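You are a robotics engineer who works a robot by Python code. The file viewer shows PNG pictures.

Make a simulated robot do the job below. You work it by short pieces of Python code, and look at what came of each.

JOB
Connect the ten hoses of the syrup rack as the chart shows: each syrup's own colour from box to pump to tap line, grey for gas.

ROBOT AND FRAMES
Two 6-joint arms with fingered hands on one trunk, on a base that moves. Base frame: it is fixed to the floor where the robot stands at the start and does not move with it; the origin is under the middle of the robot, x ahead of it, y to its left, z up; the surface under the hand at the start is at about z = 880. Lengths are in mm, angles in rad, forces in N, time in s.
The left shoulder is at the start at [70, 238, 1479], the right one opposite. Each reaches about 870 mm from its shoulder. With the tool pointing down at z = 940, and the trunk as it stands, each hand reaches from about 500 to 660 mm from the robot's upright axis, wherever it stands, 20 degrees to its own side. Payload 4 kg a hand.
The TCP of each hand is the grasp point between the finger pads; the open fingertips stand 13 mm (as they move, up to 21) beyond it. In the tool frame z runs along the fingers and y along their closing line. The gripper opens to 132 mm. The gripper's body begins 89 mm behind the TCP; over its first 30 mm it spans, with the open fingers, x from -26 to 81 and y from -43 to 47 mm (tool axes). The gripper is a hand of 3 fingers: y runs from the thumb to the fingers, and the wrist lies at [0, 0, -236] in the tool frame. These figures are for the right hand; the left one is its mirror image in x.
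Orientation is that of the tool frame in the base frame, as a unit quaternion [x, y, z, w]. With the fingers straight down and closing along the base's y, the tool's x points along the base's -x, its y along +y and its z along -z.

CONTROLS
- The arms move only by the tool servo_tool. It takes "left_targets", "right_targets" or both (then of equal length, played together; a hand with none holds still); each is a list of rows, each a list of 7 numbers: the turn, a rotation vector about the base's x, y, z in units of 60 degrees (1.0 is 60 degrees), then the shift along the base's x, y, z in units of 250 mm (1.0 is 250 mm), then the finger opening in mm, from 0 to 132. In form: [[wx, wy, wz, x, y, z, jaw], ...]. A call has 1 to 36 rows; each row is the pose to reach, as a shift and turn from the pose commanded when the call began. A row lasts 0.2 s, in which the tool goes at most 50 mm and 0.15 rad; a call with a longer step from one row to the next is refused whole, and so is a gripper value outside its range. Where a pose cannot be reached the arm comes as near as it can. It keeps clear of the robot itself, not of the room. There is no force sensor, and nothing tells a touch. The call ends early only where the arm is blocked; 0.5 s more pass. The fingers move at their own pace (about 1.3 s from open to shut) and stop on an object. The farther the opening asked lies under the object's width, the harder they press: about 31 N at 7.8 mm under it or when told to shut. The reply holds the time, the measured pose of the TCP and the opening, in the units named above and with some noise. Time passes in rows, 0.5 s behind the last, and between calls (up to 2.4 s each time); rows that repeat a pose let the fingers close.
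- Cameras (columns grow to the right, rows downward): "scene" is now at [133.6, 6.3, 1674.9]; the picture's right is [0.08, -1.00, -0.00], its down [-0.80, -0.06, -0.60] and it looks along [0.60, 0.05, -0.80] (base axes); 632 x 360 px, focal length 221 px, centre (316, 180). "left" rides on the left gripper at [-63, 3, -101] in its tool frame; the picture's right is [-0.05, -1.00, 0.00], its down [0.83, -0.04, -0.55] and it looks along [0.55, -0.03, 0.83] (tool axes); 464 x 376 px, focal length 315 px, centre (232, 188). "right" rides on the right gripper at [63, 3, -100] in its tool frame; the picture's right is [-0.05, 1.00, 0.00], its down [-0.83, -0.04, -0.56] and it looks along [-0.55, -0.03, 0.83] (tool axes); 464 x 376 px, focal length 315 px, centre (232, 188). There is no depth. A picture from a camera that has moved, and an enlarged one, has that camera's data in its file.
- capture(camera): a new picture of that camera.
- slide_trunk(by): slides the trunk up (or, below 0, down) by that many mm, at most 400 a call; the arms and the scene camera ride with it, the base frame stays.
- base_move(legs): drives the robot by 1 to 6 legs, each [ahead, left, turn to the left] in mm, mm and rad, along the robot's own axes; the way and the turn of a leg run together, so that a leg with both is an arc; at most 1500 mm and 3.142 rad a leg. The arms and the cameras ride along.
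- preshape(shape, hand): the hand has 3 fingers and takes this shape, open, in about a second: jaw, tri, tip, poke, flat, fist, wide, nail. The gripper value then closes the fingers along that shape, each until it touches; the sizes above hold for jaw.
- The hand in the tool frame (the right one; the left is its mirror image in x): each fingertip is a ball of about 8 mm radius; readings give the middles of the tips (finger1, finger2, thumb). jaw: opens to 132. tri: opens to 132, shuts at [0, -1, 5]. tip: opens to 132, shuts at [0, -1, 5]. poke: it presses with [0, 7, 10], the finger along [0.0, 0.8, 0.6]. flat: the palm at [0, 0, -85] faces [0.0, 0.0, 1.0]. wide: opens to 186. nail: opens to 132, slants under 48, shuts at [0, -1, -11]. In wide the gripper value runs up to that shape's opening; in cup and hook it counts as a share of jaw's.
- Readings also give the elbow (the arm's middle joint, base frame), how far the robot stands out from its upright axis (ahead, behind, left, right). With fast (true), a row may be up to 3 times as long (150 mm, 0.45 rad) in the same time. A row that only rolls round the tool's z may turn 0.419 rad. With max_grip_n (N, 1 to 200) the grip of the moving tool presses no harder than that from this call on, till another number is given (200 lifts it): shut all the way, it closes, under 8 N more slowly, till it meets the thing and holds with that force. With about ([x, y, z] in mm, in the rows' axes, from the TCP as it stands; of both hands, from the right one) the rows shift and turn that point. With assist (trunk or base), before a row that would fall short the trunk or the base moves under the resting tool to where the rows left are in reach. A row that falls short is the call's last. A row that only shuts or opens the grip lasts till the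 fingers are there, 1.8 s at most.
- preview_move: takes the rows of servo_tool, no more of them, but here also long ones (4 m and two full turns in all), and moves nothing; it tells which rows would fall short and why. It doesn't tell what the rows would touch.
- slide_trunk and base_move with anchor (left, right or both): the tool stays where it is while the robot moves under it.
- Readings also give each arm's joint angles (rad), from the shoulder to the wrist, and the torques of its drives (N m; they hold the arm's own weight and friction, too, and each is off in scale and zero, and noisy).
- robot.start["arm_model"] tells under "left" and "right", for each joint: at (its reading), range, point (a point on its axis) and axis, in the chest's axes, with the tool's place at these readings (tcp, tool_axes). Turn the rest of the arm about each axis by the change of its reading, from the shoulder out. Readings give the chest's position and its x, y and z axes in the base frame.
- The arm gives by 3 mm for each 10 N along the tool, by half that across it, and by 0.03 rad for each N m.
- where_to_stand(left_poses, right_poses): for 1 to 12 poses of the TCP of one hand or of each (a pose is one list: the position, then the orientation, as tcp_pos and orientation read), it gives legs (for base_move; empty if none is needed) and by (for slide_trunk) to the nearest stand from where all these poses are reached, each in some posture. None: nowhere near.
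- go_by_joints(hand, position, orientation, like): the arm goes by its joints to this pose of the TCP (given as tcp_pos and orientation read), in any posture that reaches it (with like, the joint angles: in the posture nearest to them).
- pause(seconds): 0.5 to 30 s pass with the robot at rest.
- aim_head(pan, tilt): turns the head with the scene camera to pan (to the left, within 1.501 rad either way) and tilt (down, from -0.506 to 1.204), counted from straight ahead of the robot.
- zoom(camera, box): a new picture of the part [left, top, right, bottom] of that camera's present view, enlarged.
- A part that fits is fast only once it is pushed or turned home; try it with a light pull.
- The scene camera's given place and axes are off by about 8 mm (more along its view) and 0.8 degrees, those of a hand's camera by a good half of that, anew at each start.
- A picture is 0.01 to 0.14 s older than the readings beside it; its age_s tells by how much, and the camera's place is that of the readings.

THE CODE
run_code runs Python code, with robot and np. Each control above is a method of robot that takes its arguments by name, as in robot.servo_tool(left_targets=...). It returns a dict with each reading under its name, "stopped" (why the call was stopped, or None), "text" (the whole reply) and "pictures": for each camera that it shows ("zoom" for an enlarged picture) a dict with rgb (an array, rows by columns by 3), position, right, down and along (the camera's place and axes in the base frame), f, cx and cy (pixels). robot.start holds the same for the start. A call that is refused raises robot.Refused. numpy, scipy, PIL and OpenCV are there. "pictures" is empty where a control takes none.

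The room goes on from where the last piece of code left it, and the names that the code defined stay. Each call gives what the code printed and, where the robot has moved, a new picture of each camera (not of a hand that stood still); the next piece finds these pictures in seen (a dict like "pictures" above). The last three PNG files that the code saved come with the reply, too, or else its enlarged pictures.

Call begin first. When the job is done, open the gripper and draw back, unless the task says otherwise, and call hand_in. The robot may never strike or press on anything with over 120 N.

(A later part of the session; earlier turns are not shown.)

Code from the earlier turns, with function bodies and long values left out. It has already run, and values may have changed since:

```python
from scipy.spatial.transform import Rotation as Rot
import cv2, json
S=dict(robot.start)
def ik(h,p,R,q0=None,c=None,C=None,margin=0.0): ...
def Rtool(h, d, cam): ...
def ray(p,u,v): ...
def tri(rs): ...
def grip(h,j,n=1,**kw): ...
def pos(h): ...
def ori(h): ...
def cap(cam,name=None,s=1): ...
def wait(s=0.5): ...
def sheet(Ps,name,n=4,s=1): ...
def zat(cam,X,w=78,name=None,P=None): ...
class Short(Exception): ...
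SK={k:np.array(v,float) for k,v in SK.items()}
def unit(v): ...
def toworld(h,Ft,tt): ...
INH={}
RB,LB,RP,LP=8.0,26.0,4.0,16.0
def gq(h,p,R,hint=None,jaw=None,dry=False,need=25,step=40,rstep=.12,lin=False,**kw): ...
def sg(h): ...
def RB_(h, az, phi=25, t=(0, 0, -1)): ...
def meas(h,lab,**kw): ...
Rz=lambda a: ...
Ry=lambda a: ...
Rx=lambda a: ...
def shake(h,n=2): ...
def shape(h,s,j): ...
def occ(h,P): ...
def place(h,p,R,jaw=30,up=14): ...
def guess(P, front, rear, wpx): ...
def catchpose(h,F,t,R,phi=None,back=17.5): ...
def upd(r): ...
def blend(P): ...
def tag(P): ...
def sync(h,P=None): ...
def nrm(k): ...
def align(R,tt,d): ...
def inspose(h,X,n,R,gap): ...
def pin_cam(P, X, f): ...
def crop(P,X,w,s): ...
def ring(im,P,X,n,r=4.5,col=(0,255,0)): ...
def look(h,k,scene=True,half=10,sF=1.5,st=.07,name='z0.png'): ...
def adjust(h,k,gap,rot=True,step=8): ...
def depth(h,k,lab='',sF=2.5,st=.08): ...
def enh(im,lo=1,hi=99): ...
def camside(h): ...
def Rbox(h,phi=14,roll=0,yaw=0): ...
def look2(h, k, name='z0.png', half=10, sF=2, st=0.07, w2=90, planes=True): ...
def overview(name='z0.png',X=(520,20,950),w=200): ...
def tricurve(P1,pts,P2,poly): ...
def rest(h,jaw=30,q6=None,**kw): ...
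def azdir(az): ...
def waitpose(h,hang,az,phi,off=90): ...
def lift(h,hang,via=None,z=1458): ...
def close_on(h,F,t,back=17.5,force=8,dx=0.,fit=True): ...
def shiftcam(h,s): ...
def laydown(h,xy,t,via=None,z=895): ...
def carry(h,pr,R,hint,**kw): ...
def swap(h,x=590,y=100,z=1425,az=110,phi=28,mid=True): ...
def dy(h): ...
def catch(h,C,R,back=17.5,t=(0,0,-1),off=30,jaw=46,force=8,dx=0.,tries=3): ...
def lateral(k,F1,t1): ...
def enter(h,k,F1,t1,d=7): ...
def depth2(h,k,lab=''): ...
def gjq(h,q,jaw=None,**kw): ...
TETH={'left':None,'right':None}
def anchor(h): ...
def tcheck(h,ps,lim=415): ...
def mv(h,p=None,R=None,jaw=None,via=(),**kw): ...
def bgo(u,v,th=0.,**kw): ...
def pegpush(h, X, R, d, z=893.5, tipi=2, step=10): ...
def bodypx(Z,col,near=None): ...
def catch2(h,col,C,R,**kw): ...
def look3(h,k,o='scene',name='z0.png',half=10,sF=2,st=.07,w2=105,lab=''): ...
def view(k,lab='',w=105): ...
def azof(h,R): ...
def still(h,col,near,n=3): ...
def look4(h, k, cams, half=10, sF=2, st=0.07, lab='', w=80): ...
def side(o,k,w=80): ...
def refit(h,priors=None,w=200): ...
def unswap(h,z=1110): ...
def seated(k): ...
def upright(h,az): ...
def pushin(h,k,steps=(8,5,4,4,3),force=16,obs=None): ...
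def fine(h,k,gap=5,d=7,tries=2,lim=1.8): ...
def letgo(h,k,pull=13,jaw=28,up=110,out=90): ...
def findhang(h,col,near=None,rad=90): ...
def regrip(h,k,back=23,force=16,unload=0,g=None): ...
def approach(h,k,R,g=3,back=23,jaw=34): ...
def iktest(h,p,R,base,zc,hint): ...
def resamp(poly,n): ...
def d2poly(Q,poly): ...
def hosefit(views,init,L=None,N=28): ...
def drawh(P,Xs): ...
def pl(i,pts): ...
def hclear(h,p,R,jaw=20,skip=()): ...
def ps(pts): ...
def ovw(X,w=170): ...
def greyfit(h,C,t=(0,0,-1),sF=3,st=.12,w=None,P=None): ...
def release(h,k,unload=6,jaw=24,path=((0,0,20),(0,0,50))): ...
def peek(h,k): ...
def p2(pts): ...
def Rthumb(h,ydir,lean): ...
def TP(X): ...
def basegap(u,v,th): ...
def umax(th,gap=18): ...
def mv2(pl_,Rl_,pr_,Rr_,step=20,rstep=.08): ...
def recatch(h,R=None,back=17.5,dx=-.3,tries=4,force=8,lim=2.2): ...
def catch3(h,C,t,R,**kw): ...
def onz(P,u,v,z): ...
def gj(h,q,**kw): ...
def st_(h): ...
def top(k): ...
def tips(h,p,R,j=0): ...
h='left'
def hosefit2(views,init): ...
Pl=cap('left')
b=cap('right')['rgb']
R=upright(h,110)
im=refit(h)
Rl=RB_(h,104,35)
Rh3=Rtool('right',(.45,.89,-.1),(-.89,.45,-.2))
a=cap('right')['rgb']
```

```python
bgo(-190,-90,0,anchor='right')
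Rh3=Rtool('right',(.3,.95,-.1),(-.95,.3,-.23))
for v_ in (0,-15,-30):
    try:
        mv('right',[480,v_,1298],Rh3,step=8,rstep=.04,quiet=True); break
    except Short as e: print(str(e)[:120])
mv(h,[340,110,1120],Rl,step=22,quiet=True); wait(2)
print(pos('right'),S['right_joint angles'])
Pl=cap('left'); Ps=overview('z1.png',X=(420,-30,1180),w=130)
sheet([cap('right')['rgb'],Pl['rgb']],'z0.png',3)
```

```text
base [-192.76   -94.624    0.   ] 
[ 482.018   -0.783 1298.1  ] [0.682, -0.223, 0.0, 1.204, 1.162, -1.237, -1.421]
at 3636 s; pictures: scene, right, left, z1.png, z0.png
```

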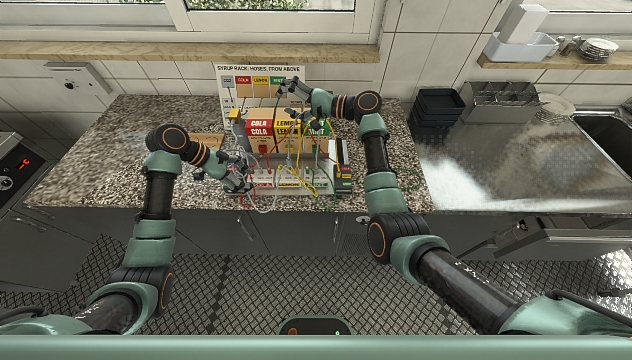

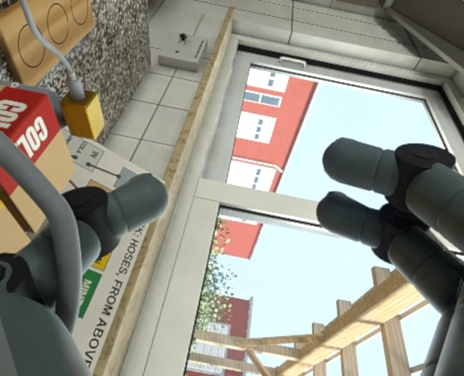

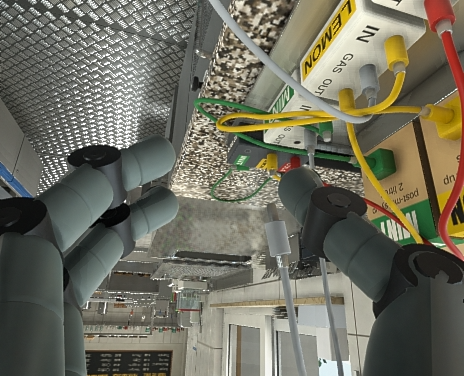

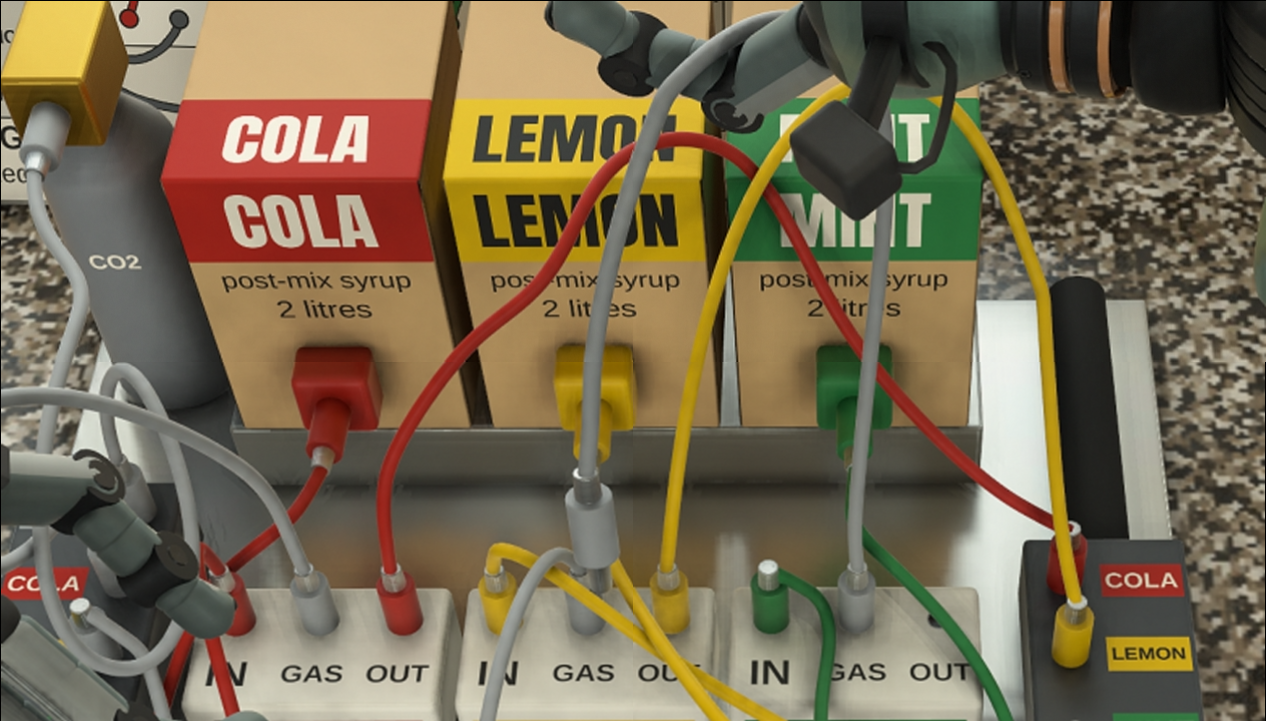

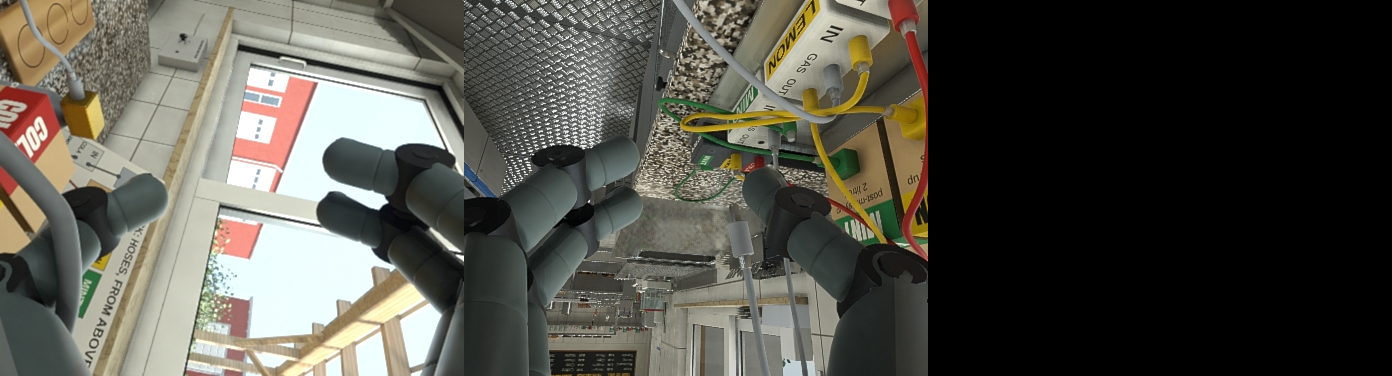

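```python
C,e=tri([ray(Pl,276,238),ray(Ps,592,525)]); print(C,e)
wait(2)
C,t,im=greyfit('left',C,sF=4)
Rl=RB_(h,108,34)
mv(h,C+[0,0,8]+45*azdir(108),Rl,jaw=40,step=15,quiet=True); wait(1)
C,t,im=greyfit(h,C,sF=3)
catch3(h,C,t,Rl,lim=1.8)
print(INH[h],pos(h),S['left_joint angles'])
```

```text
[ 414.059   -9.48  1106.036] [0.26, 0.26]
C [ 405.945  -14.324 1108.966] t [-0.229 -0.028 -0.973] score 33.5
C [ 407.322  -14.498 1106.841] t [-0.221 -0.013 -0.975] score 30.7
 move [1.063 4.285 0.198] spread [ 0.862 -3.496  0.181] t [-0.649  0.202  0.734]
 move [ 1.499  2.708 -0.15 ] spread [-0.1   -6.065 -2.428] t [-0.738  0.19   0.648]
 move [ 0.69  -1.965 -0.967] spread [-0.412 -2.611 -0.282] t [-0.717  0.18   0.674]
 try 0 dx -0.3 dy 4.5 11.2
 move [ 1.238  2.045 -0.83 ] spread [0.044 1.445 0.11 ] t [-0.725  0.178  0.665]
 move [ 1.095 -1.204  0.242] spread [-0.13   0.12   0.009] t [-0.714  0.175  0.678]
 move [ 0.877 -0.42  -1.197] spread [ 0.093 -0.107 -0.085] t [-0.714  0.167  0.68 ]
 try 1 dx -0.9749999999999999 dy 0.8 9.4
left in hand [-9.258  2.775 18.316] [-0.594  0.058  0.803] world [ 413.747   -9.604 1091.75 ] [-0.07   0.023 -0.997] score 26.9
(array([-9.258,  2.775, 18.316]), array([-0.594,  0.058,  0.803])) [ 415.627   -6.297 1112.107] [0.541, -0.07, 0.0, 1.431, 0.503, -1.73, -2.656]
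at 3678 s; pictures: scene, left, z0.png
```

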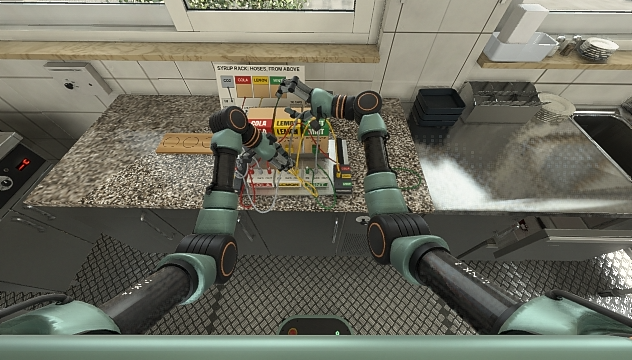

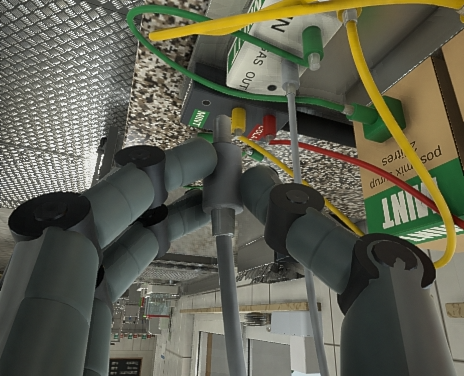

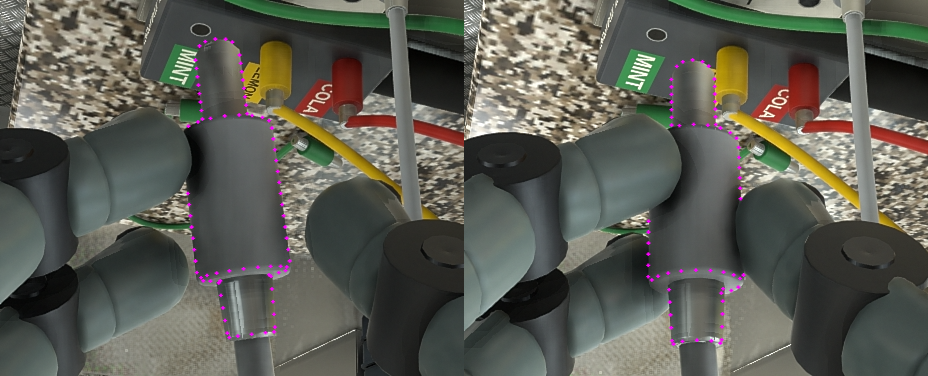

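```python
TETH['left']=SK['Mgas']+[0,0,30]; TETH['right']=None
grip('right',132,1,max_grip_n=10); a=cap('right')['rgb']
Rh4=Rtool('right',(.27,.85,-.45),(-.95,.3,-.1))
mv('right',pos('right')+[-3,-15,-25],Rh4,step=10,rstep=.08,quiet=True); b=cap('right')['rgb']
print(dy('left'),S['left_finger_gap'],S['clock'])
sheet([a,b,ovw(np.array([450,-40,1220.]),110)],'z0.png',3)
```

```text
-0.8999999999999986 8.5 3685.9
at 3686 s; pictures: scene, right, z0.png
```

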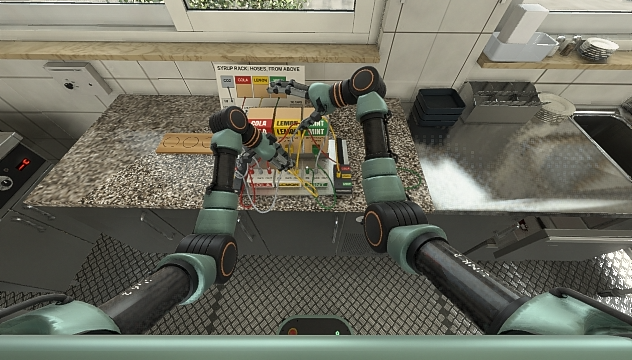

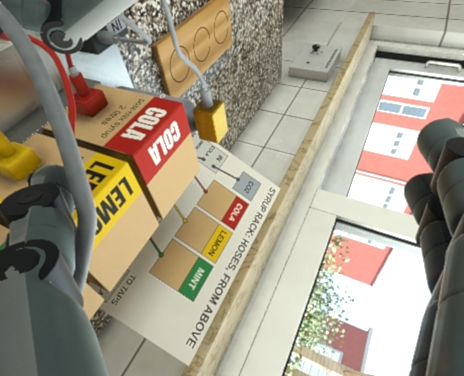

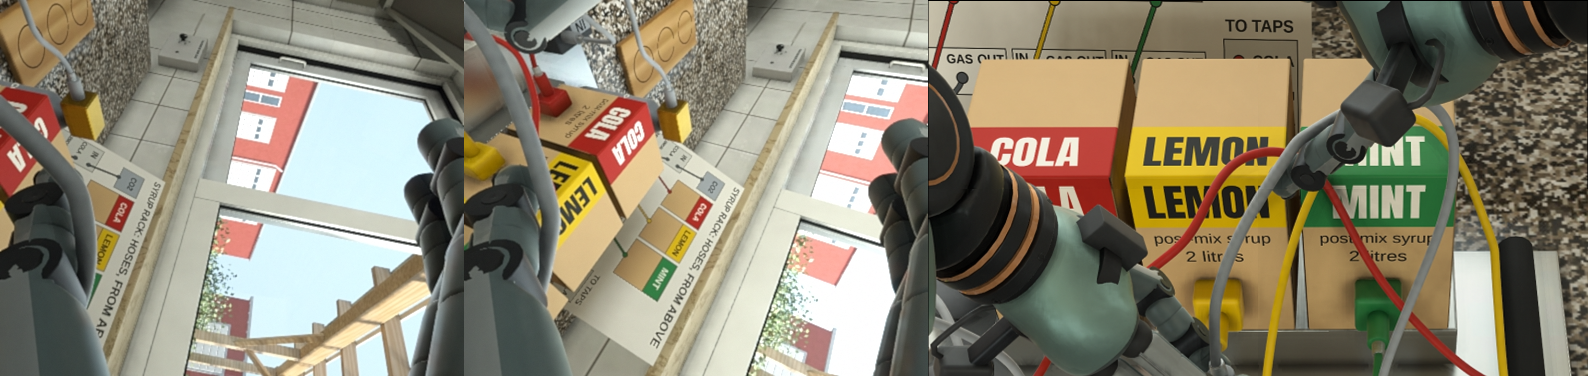

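```python
ims=[]
for d in ([-8,-10,-35],[-15,-25,-20]):
    mv('right',pos('right')+d,step=12,quiet=True); ims.append(ovw(np.array([450,-60,1190.]),110)); print(dy('left'),S['left_finger_gap'])
sheet(ims+[cap('right')['rgb']],'z0.png',3)
```

```text
-0.8999999999999986 8.5
-0.8999999999999986 8.5
at 3688 s; pictures: scene, right, z0.png
```

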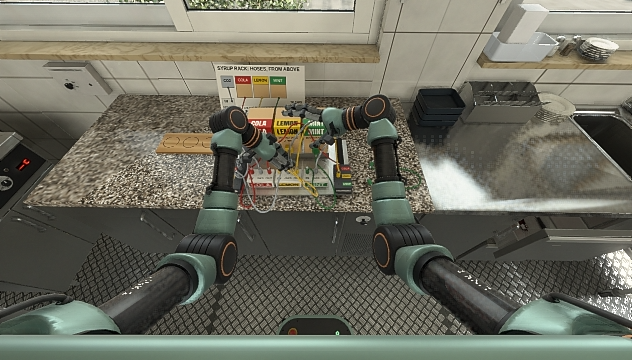

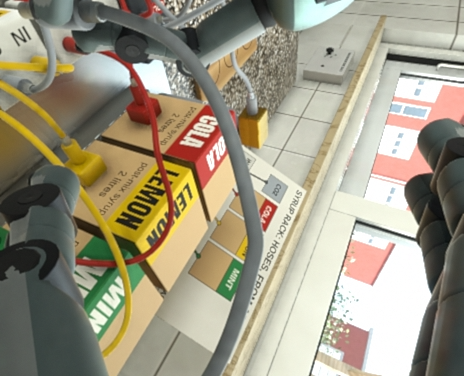

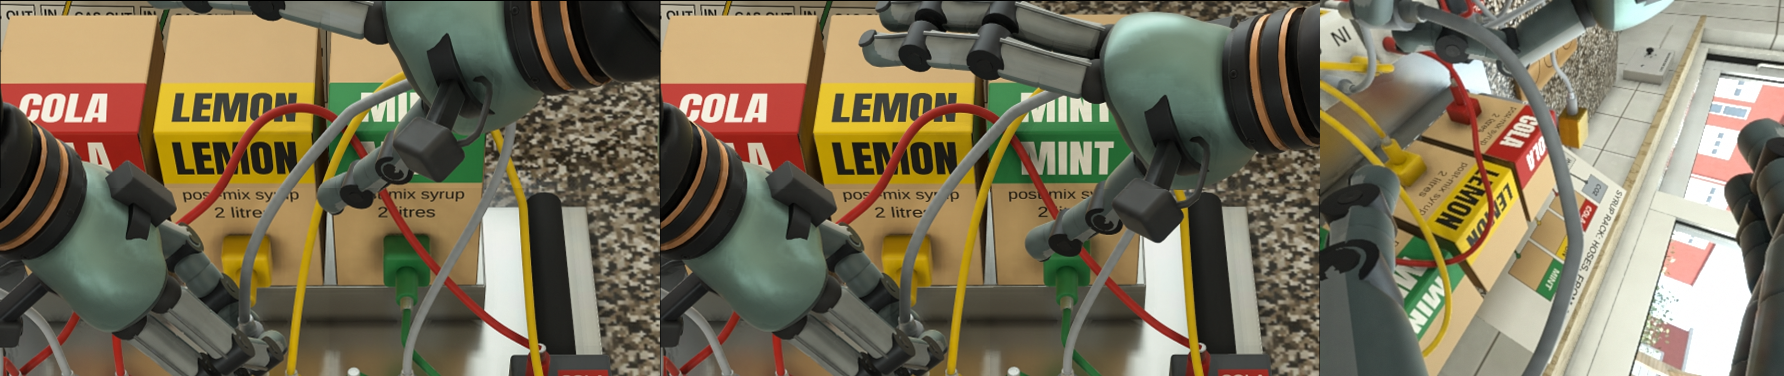

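```python
ims=[]
for d in ([-35,-45,5],[-30,-100,30]):
    mv('right',pos('right')+d,step=20,quiet=True); ims.append(ovw(np.array([450,-60,1190.]),130)); print(dy('left'),S['left_finger_gap'])
sheet(ims+[refit(h)],'z0.png',3)
```

```text
-0.8999999999999986 8.5
-0.8999999999999986 8.5
left refit [-7.245  2.432 19.148] [-0.474  0.008  0.881] world t [ 0.021 -0.097 -0.995] score 25.8 dy -0.9 8.5 3691.6
at 3692 s; pictures: scene, right, z0.png
```

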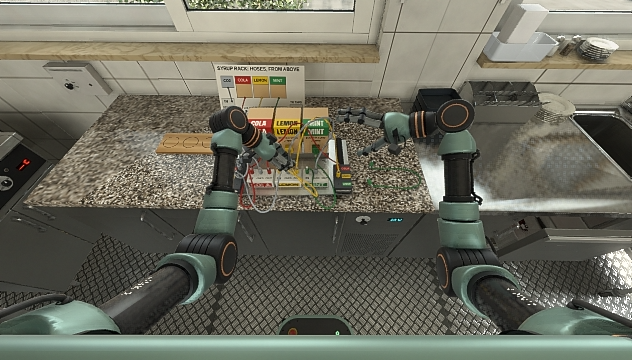

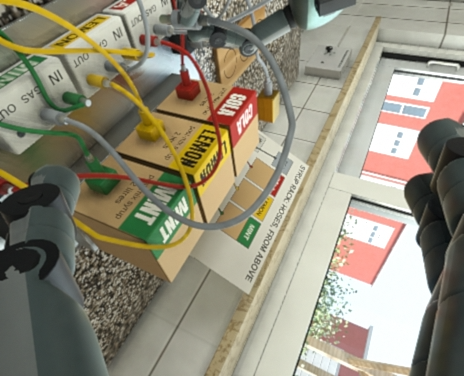

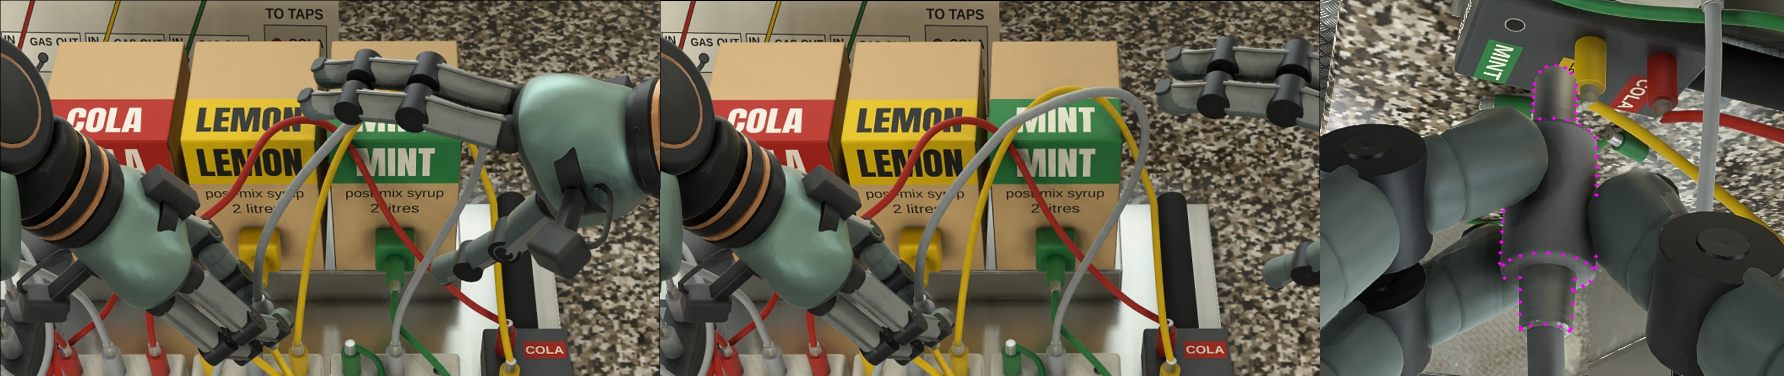

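```python
k='gM'; n=nrm(k)
R=upright(h,110)
mv2([330,50,1090],R,pos('right')+[-40,-130,40],None,step=25)
bgo(-120,-40,0,anchor='left'); print(pos('left'),pos('right'))
p,R=inspose(h,SK[k],n,R,14); print(p)
for q_ in ([325,130,1060],[345,240,1010],[400,238,990],p): print(hclear(h,q_,R,8))
mv(h,[345,240,1010],R,via=[([325,130,1060],None,None)],step=20,quiet=True)
im=refit(h,priors=[(0,0),(.15,0),(0,-.15),(0,.15)])
sheet([im,cap(h)['rgb'],ovw(np.array([440,80,1020.]),170)],'z0.png',3)
```

```text
base [-138.35   -54.617    0.001] 
[ 330.78    48.021 1089.8  ] [ 400.864 -286.028 1294.   ]
[446.993 228.312 979.114]
{}
{}
{}
{'co2': (10, 3, [432, 194, 1006]), 'gC': (17, 7, [423, 218, 1070]), 'gL': (18, 8, [486, 225, 966])}
left refit [-6.742  2.169 20.221] [-0.478 -0.016  0.878] world t [ 0.023  0.015 -1.   ] score 27.5 dy -2.5 8.5 3699.3
at 3699 s; pictures: scene, right, left, z0.png
```

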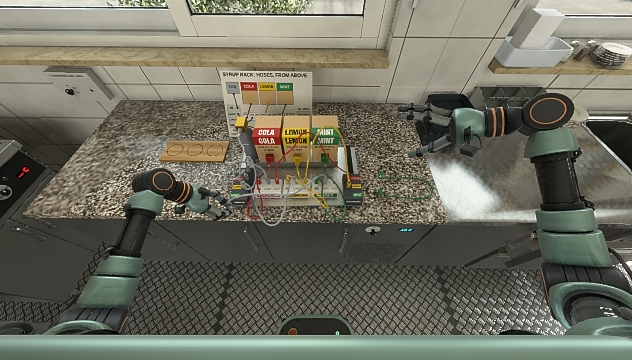

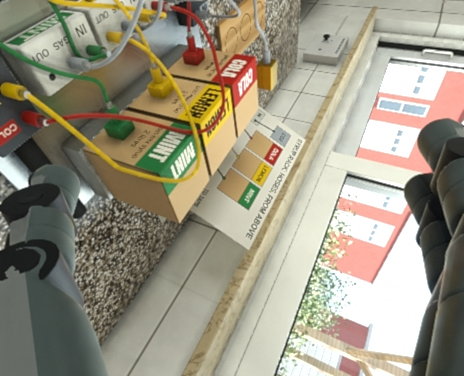

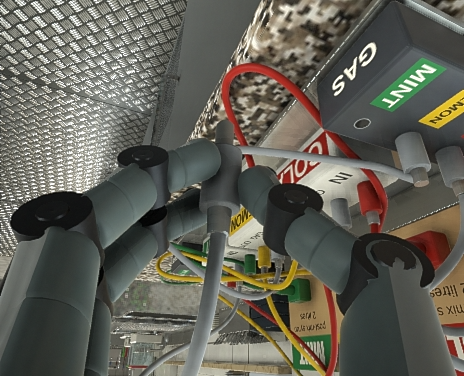

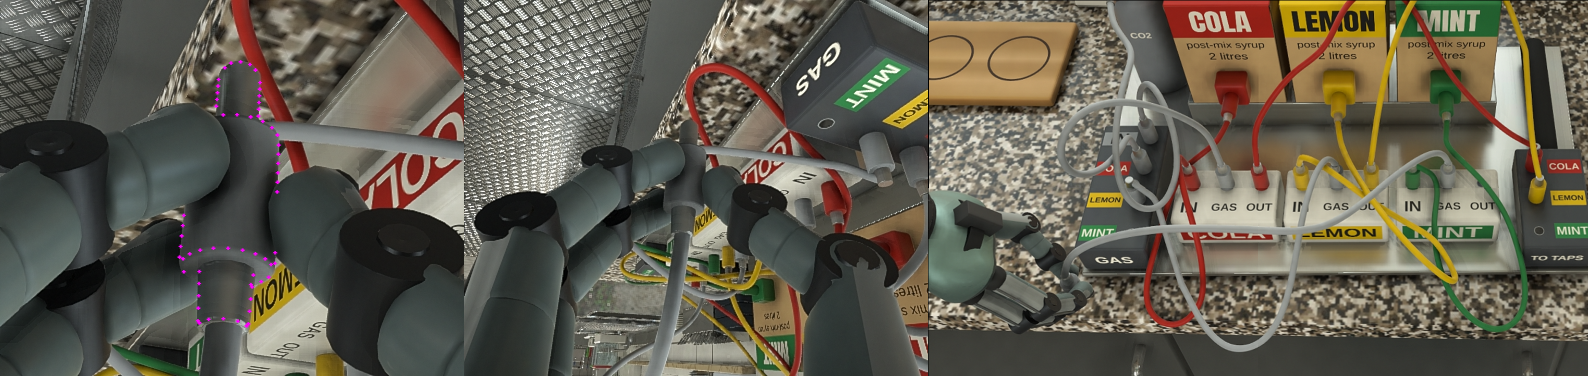

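```python
R=upright(h,110); p,R=inspose(h,SK[k],n,R,13)
mv(h,p,R,via=[([405,237,992],None,None)],step=15,quiet=True)
look3(h,k); print(dy(h),S['clock'])
sheet([cap(h)['rgb'],ovw(np.array([440,120,1020.]),140)],'z1.png',2)
```

```text
hole (array([ 0.053, -0.728,  0.   ]), np.float64(4.44), 72) 
 hole (array([ 1.725, -0.822,  0.   ]), np.float64(4.11), 65) 
 left in hand [-6.743  2.051 20.278] [-0.478 -0.027  0.878] score 36.3 | tip-hole [-0.984  0.549 12.352] tilt [0.008 0.004 0.   ]
-2.5 3701.5
at 3702 s; pictures: scene, left, z0.png, z1.png
```

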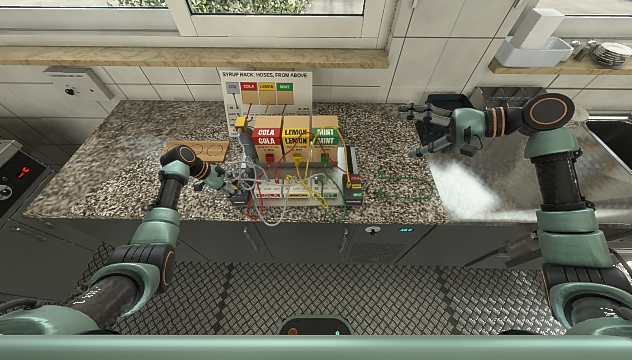

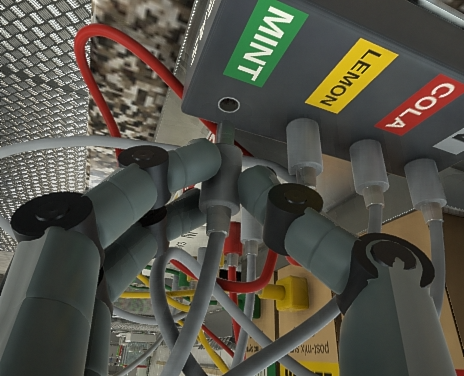

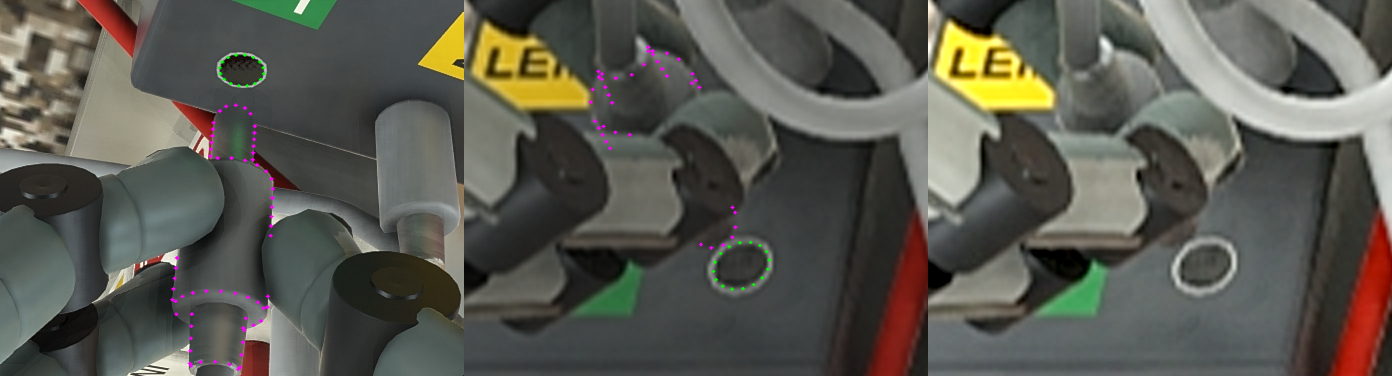

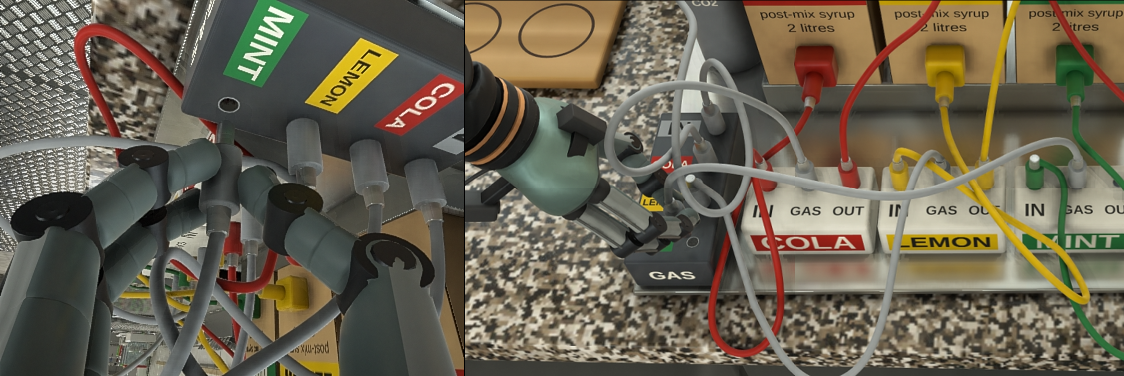

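```python
fine(h,k,gap=4)
```

```text
hole (array([ 0.152, -1.534,  0.   ]), np.float64(4.49), 55) 
left in hand [-6.851  2.054 19.981] [-0.466 -0.028  0.885] score 23.7 | tip-hole [1.062 1.612 4.684] tilt [ 0.004 -0.015  0.   ]
hole (array([-0.13, -1.33,  0.  ]), np.float64(4.47), 60) 
left in hand [-5.68   2.104 20.452] [-0.417 -0.027  0.909] score 22.0 | tip-hole [ 0.728 -3.256  3.698] tilt [ 0.019 -0.049  0.001]
-2.5 0.20000000000000284 3703.0
at 3703 s; pictures: scene, left, z0.png
```

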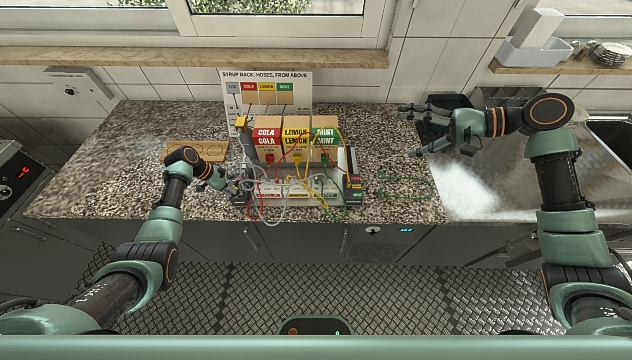

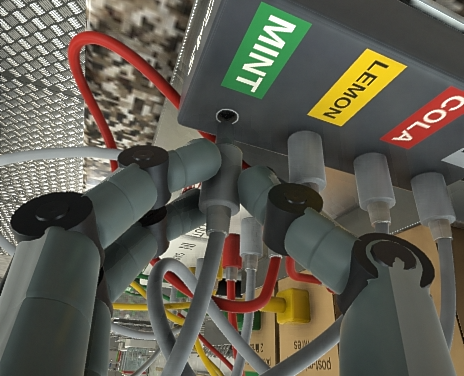

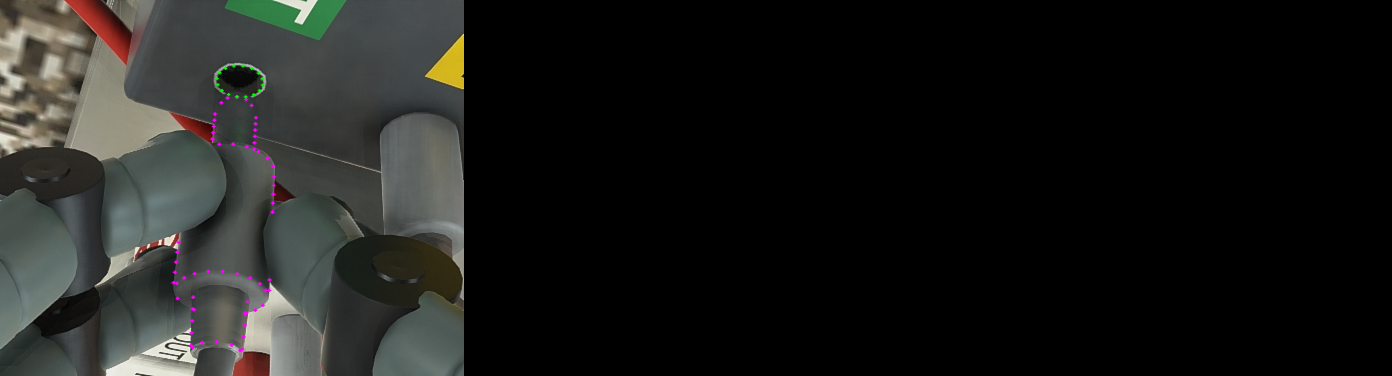

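```python
I0=(np.array([-6.75,2.07,20.2]),unit([-.475,-.027,.879])); INH[h]=I0
look.eh=np.array([0,1.2,0]); adjust(h,k,5,rot=True)
F1,t1=look3(h,k,sF=.8,st=.03)
Fm,tm=toworld(h,*I0); print('model tip',Fm+LP*tm+look.eh-SK[k],tm, dy(h))
```

```text
hole (array([ 0.933, -0.575,  0.   ]), np.float64(4.46), 57) 
 hole (array([ 2.156, -0.552,  0.   ]), np.float64(4.16), 41) 
 left in hand [-6.629  2.078 20.367] [-0.47  -0.028  0.882] score 31.2 | tip-hole [-0.445 -0.768  3.469] tilt [ 0.    -0.001  0.   ]
model tip [-0.539 -0.507  3.559] [-0.002  0.005 -1.   ] -2.5
at 3704 s; pictures: scene, z0.png
```

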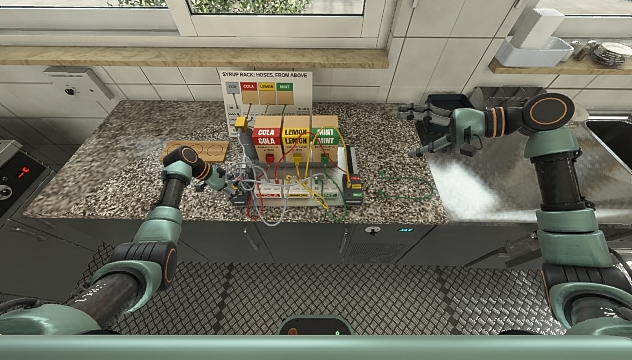

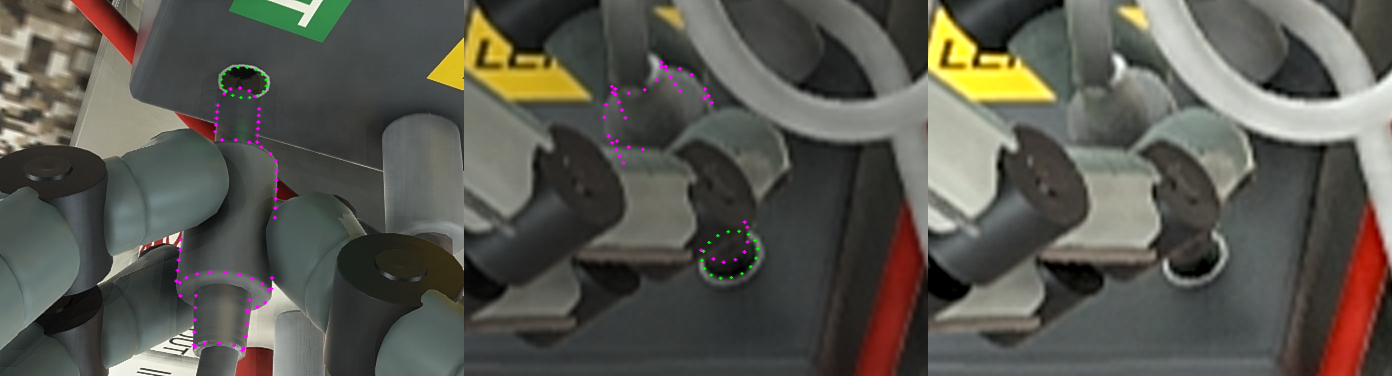

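```python
t0=np.array(S[h+'_joint torques'])
enter(h,k,F1,t1,7)
ims=[depth(h,k,'entered',sF=1.5,st=.04)]+peek(h,k)
sheet([cv2.resize(i,(464,376)) for i in ims],'z0.png',3)
```

```text
entered front face above socket 11.5 lateral [-0.83   0.017  0.   ] tilt [ 0.038 -0.047  0.002] in hand [-5.493  1.861 20.002] score 20.2 9.0 [[-11.9, 10.4, 3.4], [11.6, 13.1, 5.3], [0.0, -12.4, 4.2]] tcp [446.49  230.049 960.917]
[[-11.9, 10.4, 3.4], [11.6, 13.1, 5.3], [0.0, -12.4, 4.2]] [-2.1 -0.5 -1.1] [446.49  230.049 960.917]
at 3705 s; pictures: scene, left, z0.png
```

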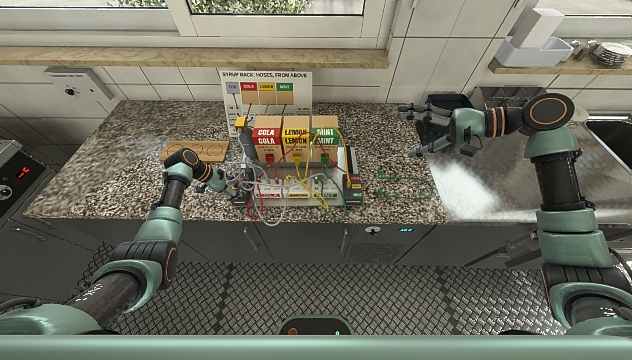

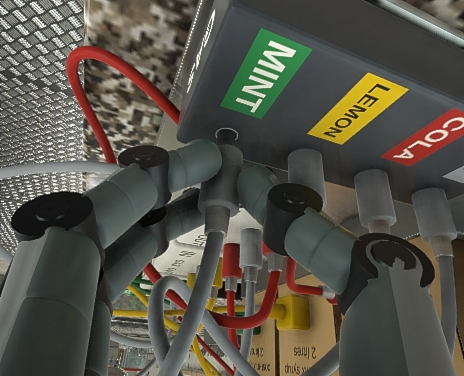

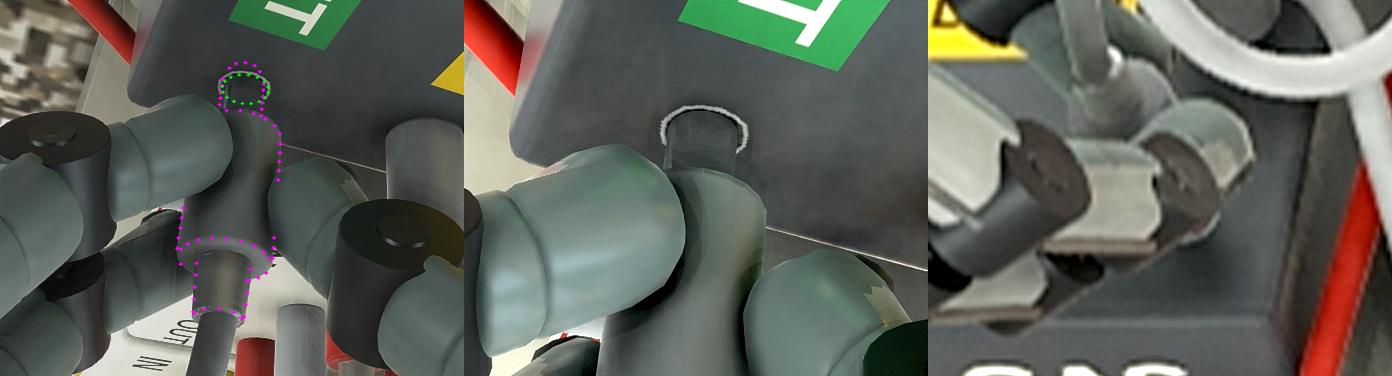

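```python
ims=pushin(h,k,steps=(6,4,4,3,3,2))
ims.append(depth(h,k,'pushed'))
sheet(ims,'z0.png',4)
```

```text
cmd 6 moved 4.4 dtau [-0.6 -0.6 -0.1] dy -2.7 9.3
cmd 10 moved 6.6 dtau [-1.8 -1.2 -1.7] dy -2.0 8.7
Traceback (most recent call last):
  File "code471", line 1, in <module>
    ims=pushin(h,k,steps=(6,4,4,3,3,2))
  File "code220", line 5, in pushin
    mv(h,pos(h)-n*d,step=3,quiet=True); tot+=d
    ~~^^^^^^^^^^^^^^^^^^^^^^^^^^^^^^^^
  File "code125", line 14, in mv
    tcheck(h,[np.array(w[0],float) for w in list(via)+[(p,)] if w[0] is not None]+[pos(h)]); return _mv0(h,p,R,jaw,via=via,**kw)
                                                                                                    ~~~~^^^^^^^^^^^^^^^^^^^^^^^^
  File "code19", line 38, in mv
    if 'every row is in reach' not in t: raise Short(t.split('\n')[0])
                                         ^^^^^^^^^^^^^^^^^^^^^^^^^^^^^
Short: left hand would fall short: row 1, 2 (row 1: joint 6 at its end (1 is at the shoulder); short by 4.0 mm and 0.017 rad; another posture of the arm reaches the last pose; with assist the robot looks for a place from which the rows are in reach)
at 3707 s; pictures: scene, left
```

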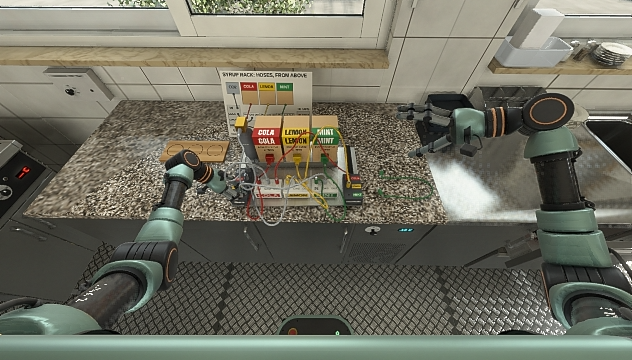

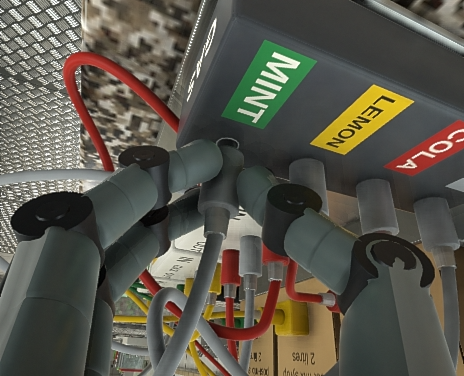

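```python
print(S['left_joint angles'])
Rz=Rot.from_euler('z',8,degrees=True); c=SK[k]-look.eh; c[2]=0
mv(h,c+Rz.apply(pos(h)-c),Rz*ori(h),rstep=.05,quiet=True); print(S['left_joint angles'],pos(h),dy(h))
ims=pushin(h,k,steps=(4,3,3,3,2))
ims.append(depth(h,k,'pushed'))
sheet(ims,'z0.png',4)
```

```text
[0.501, 0.297, 0.0, 0.969, 0.754, -1.433, -3.009]
[0.442, 0.3, 0.0, 1.049, 0.757, -1.382, -2.862] [447.246 231.179 953.7  ] -2.0
cmd 4 moved 1.7 dtau [-1.1 -2.1 -1.6] dy -2.0 9.3
cmd 7 moved 4.9 dtau [-0.4 -2.2 -1.3] dy -1.7 9.4
cmd 10 moved 5.2 dtau [-2.8 -2.4 -2.5] dy -1.7 9.5
cmd 13 moved 4.0 dtau [-5.6 -2.3 -3.2] dy -0.8 10.7
cmd 15 moved 4.3 dtau [-6.7 -3.  -4.5] dy -0.8 10.6
pushed front face above socket 0.7 lateral [-0.508 -1.036  0.   ] tilt [ 0.029 -0.049  0.002] in hand [-4.786  2.692 18.474] score 17.9 10.6 [[-11.9, 11.6, 2.7], [11.7, 12.4, 4.5], [-0.5, -11.5, 3.3]] tcp [446.7   229.4   948.387]
at 3712 s; pictures: scene, left, z0.png
```

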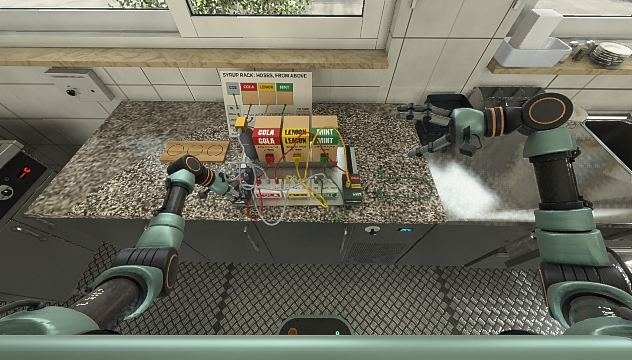

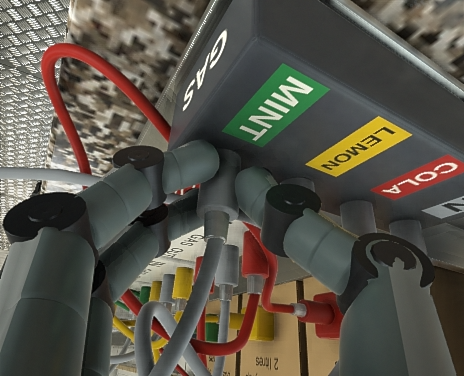

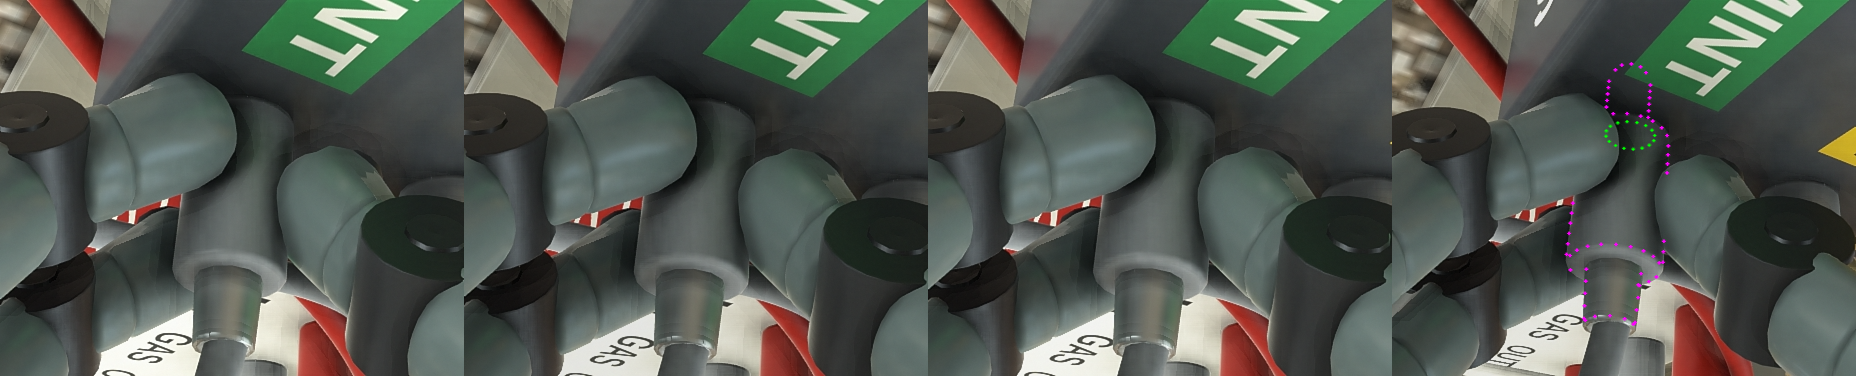

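```python
ims=release(h,k,unload=11,jaw=24,path=((-3,5,12),(-16,28,28),(-45,75,50)))
ims.append(enh(zat(h,SK['gL']+[0,0,12],260)['rgb']))
sheet(ims,'z0.png',4)
print(S['left_joint angles'])
overview('z1.png',X=(460,40,1000),w=190);
```

```text
[0.3, 0.531, 0.0, 1.267, 0.983, -1.466, -2.819]
at 3717 s; pictures: scene, right, left, z0.png, z1.png
```

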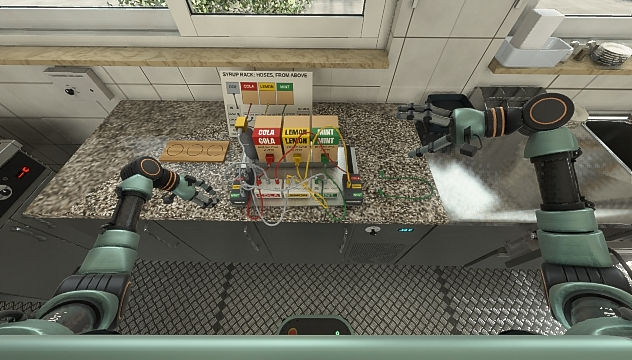

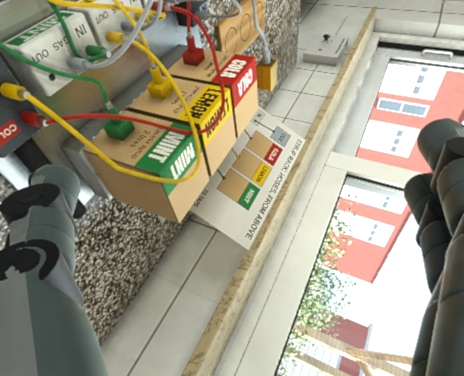

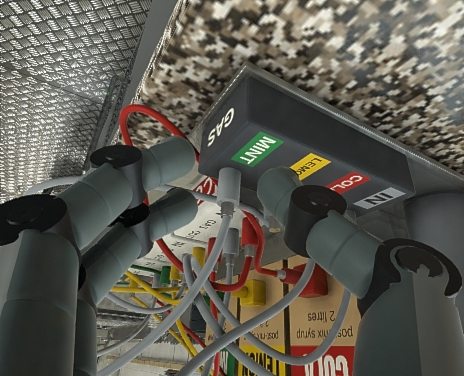

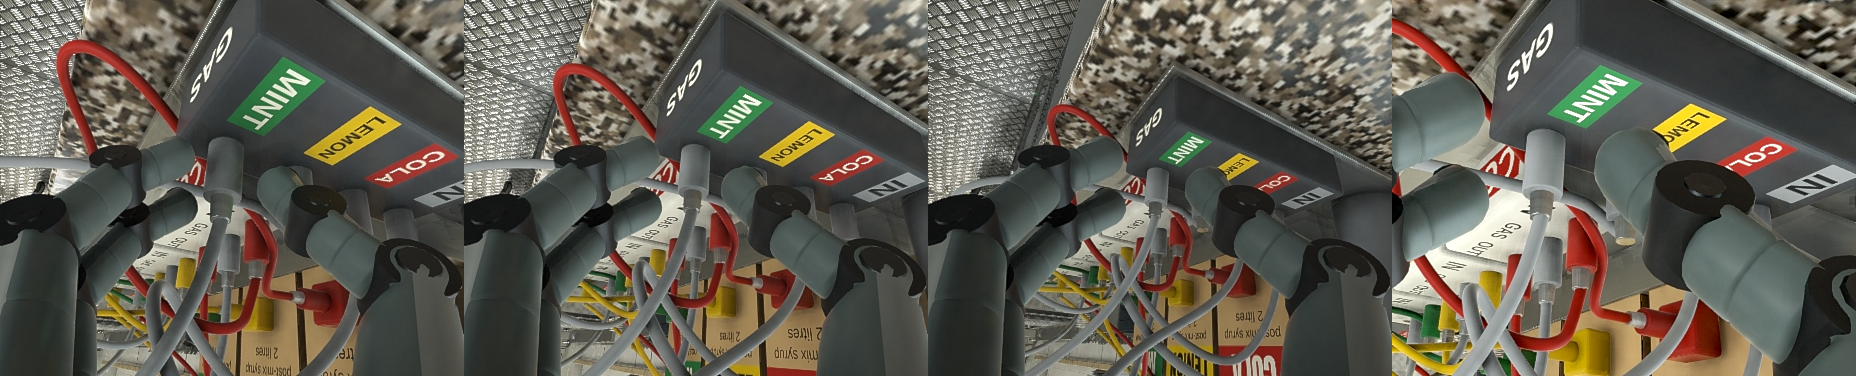

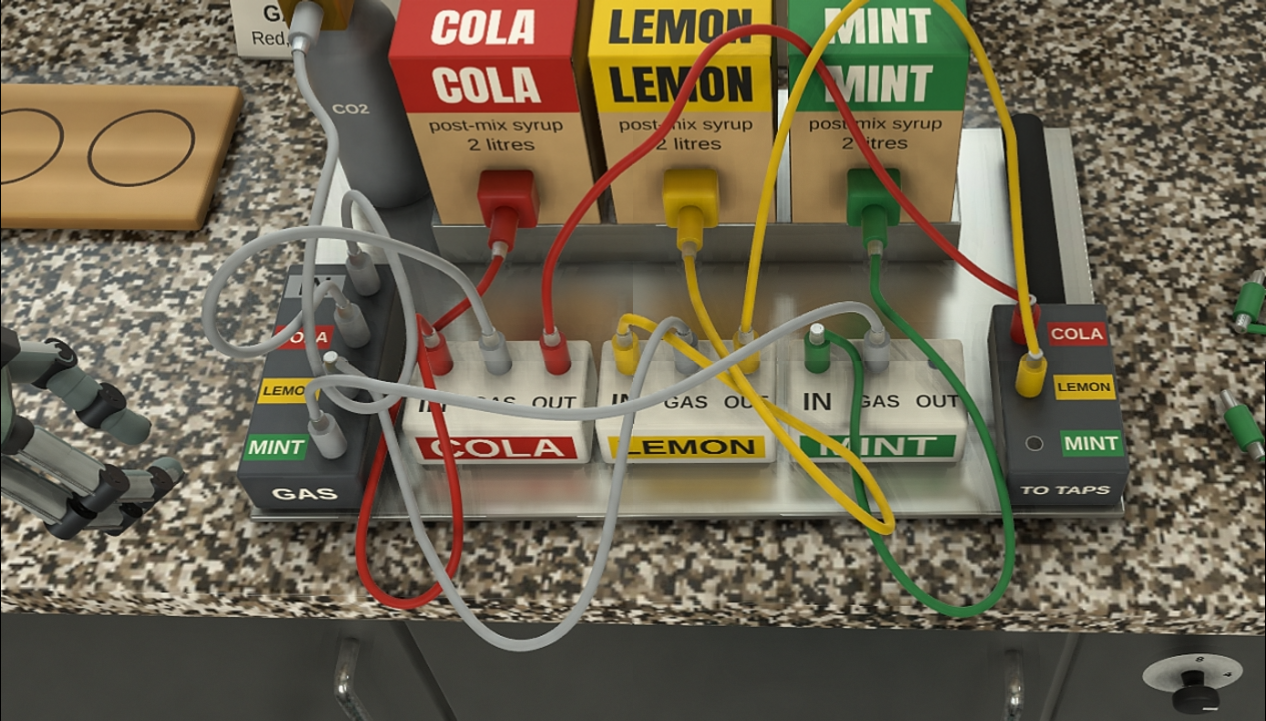

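```python
mv(h,[390,340,1040],jaw=120,step=20,quiet=True)
rest('right',jaw=40)
bgo(-110,50,0)
R=RB_(h,128,57); p=np.array([505,225,955.])+135*azdir(128)
gq(h,p+[0,0,40],R,dry=True,lin=True); print(ik(h,p-[0,0,18],R))
```

```text
right [ 391.578 -305.264 1273.2  ] q [-0.351  0.452  0.     2.302  0.005 -0.298 -1.009] gap 39.9
base [-107.886   50.405   -0.005] 
left q1 [ 0.008  0.511  0.     1.401  1.49  -1.009 -2.928] rows 6 clear (74.1, 'gas', 0) hands 483.0 min [420.673 331.381 995.   ] max [ 421.886  426.919 1031.489]
(array([ 0.047,  0.43 ,  0.   ,  1.248,  1.421, -0.984, -3.002]), np.float64(13.520422569660264))
at 3724 s; pictures: scene, right, left
```

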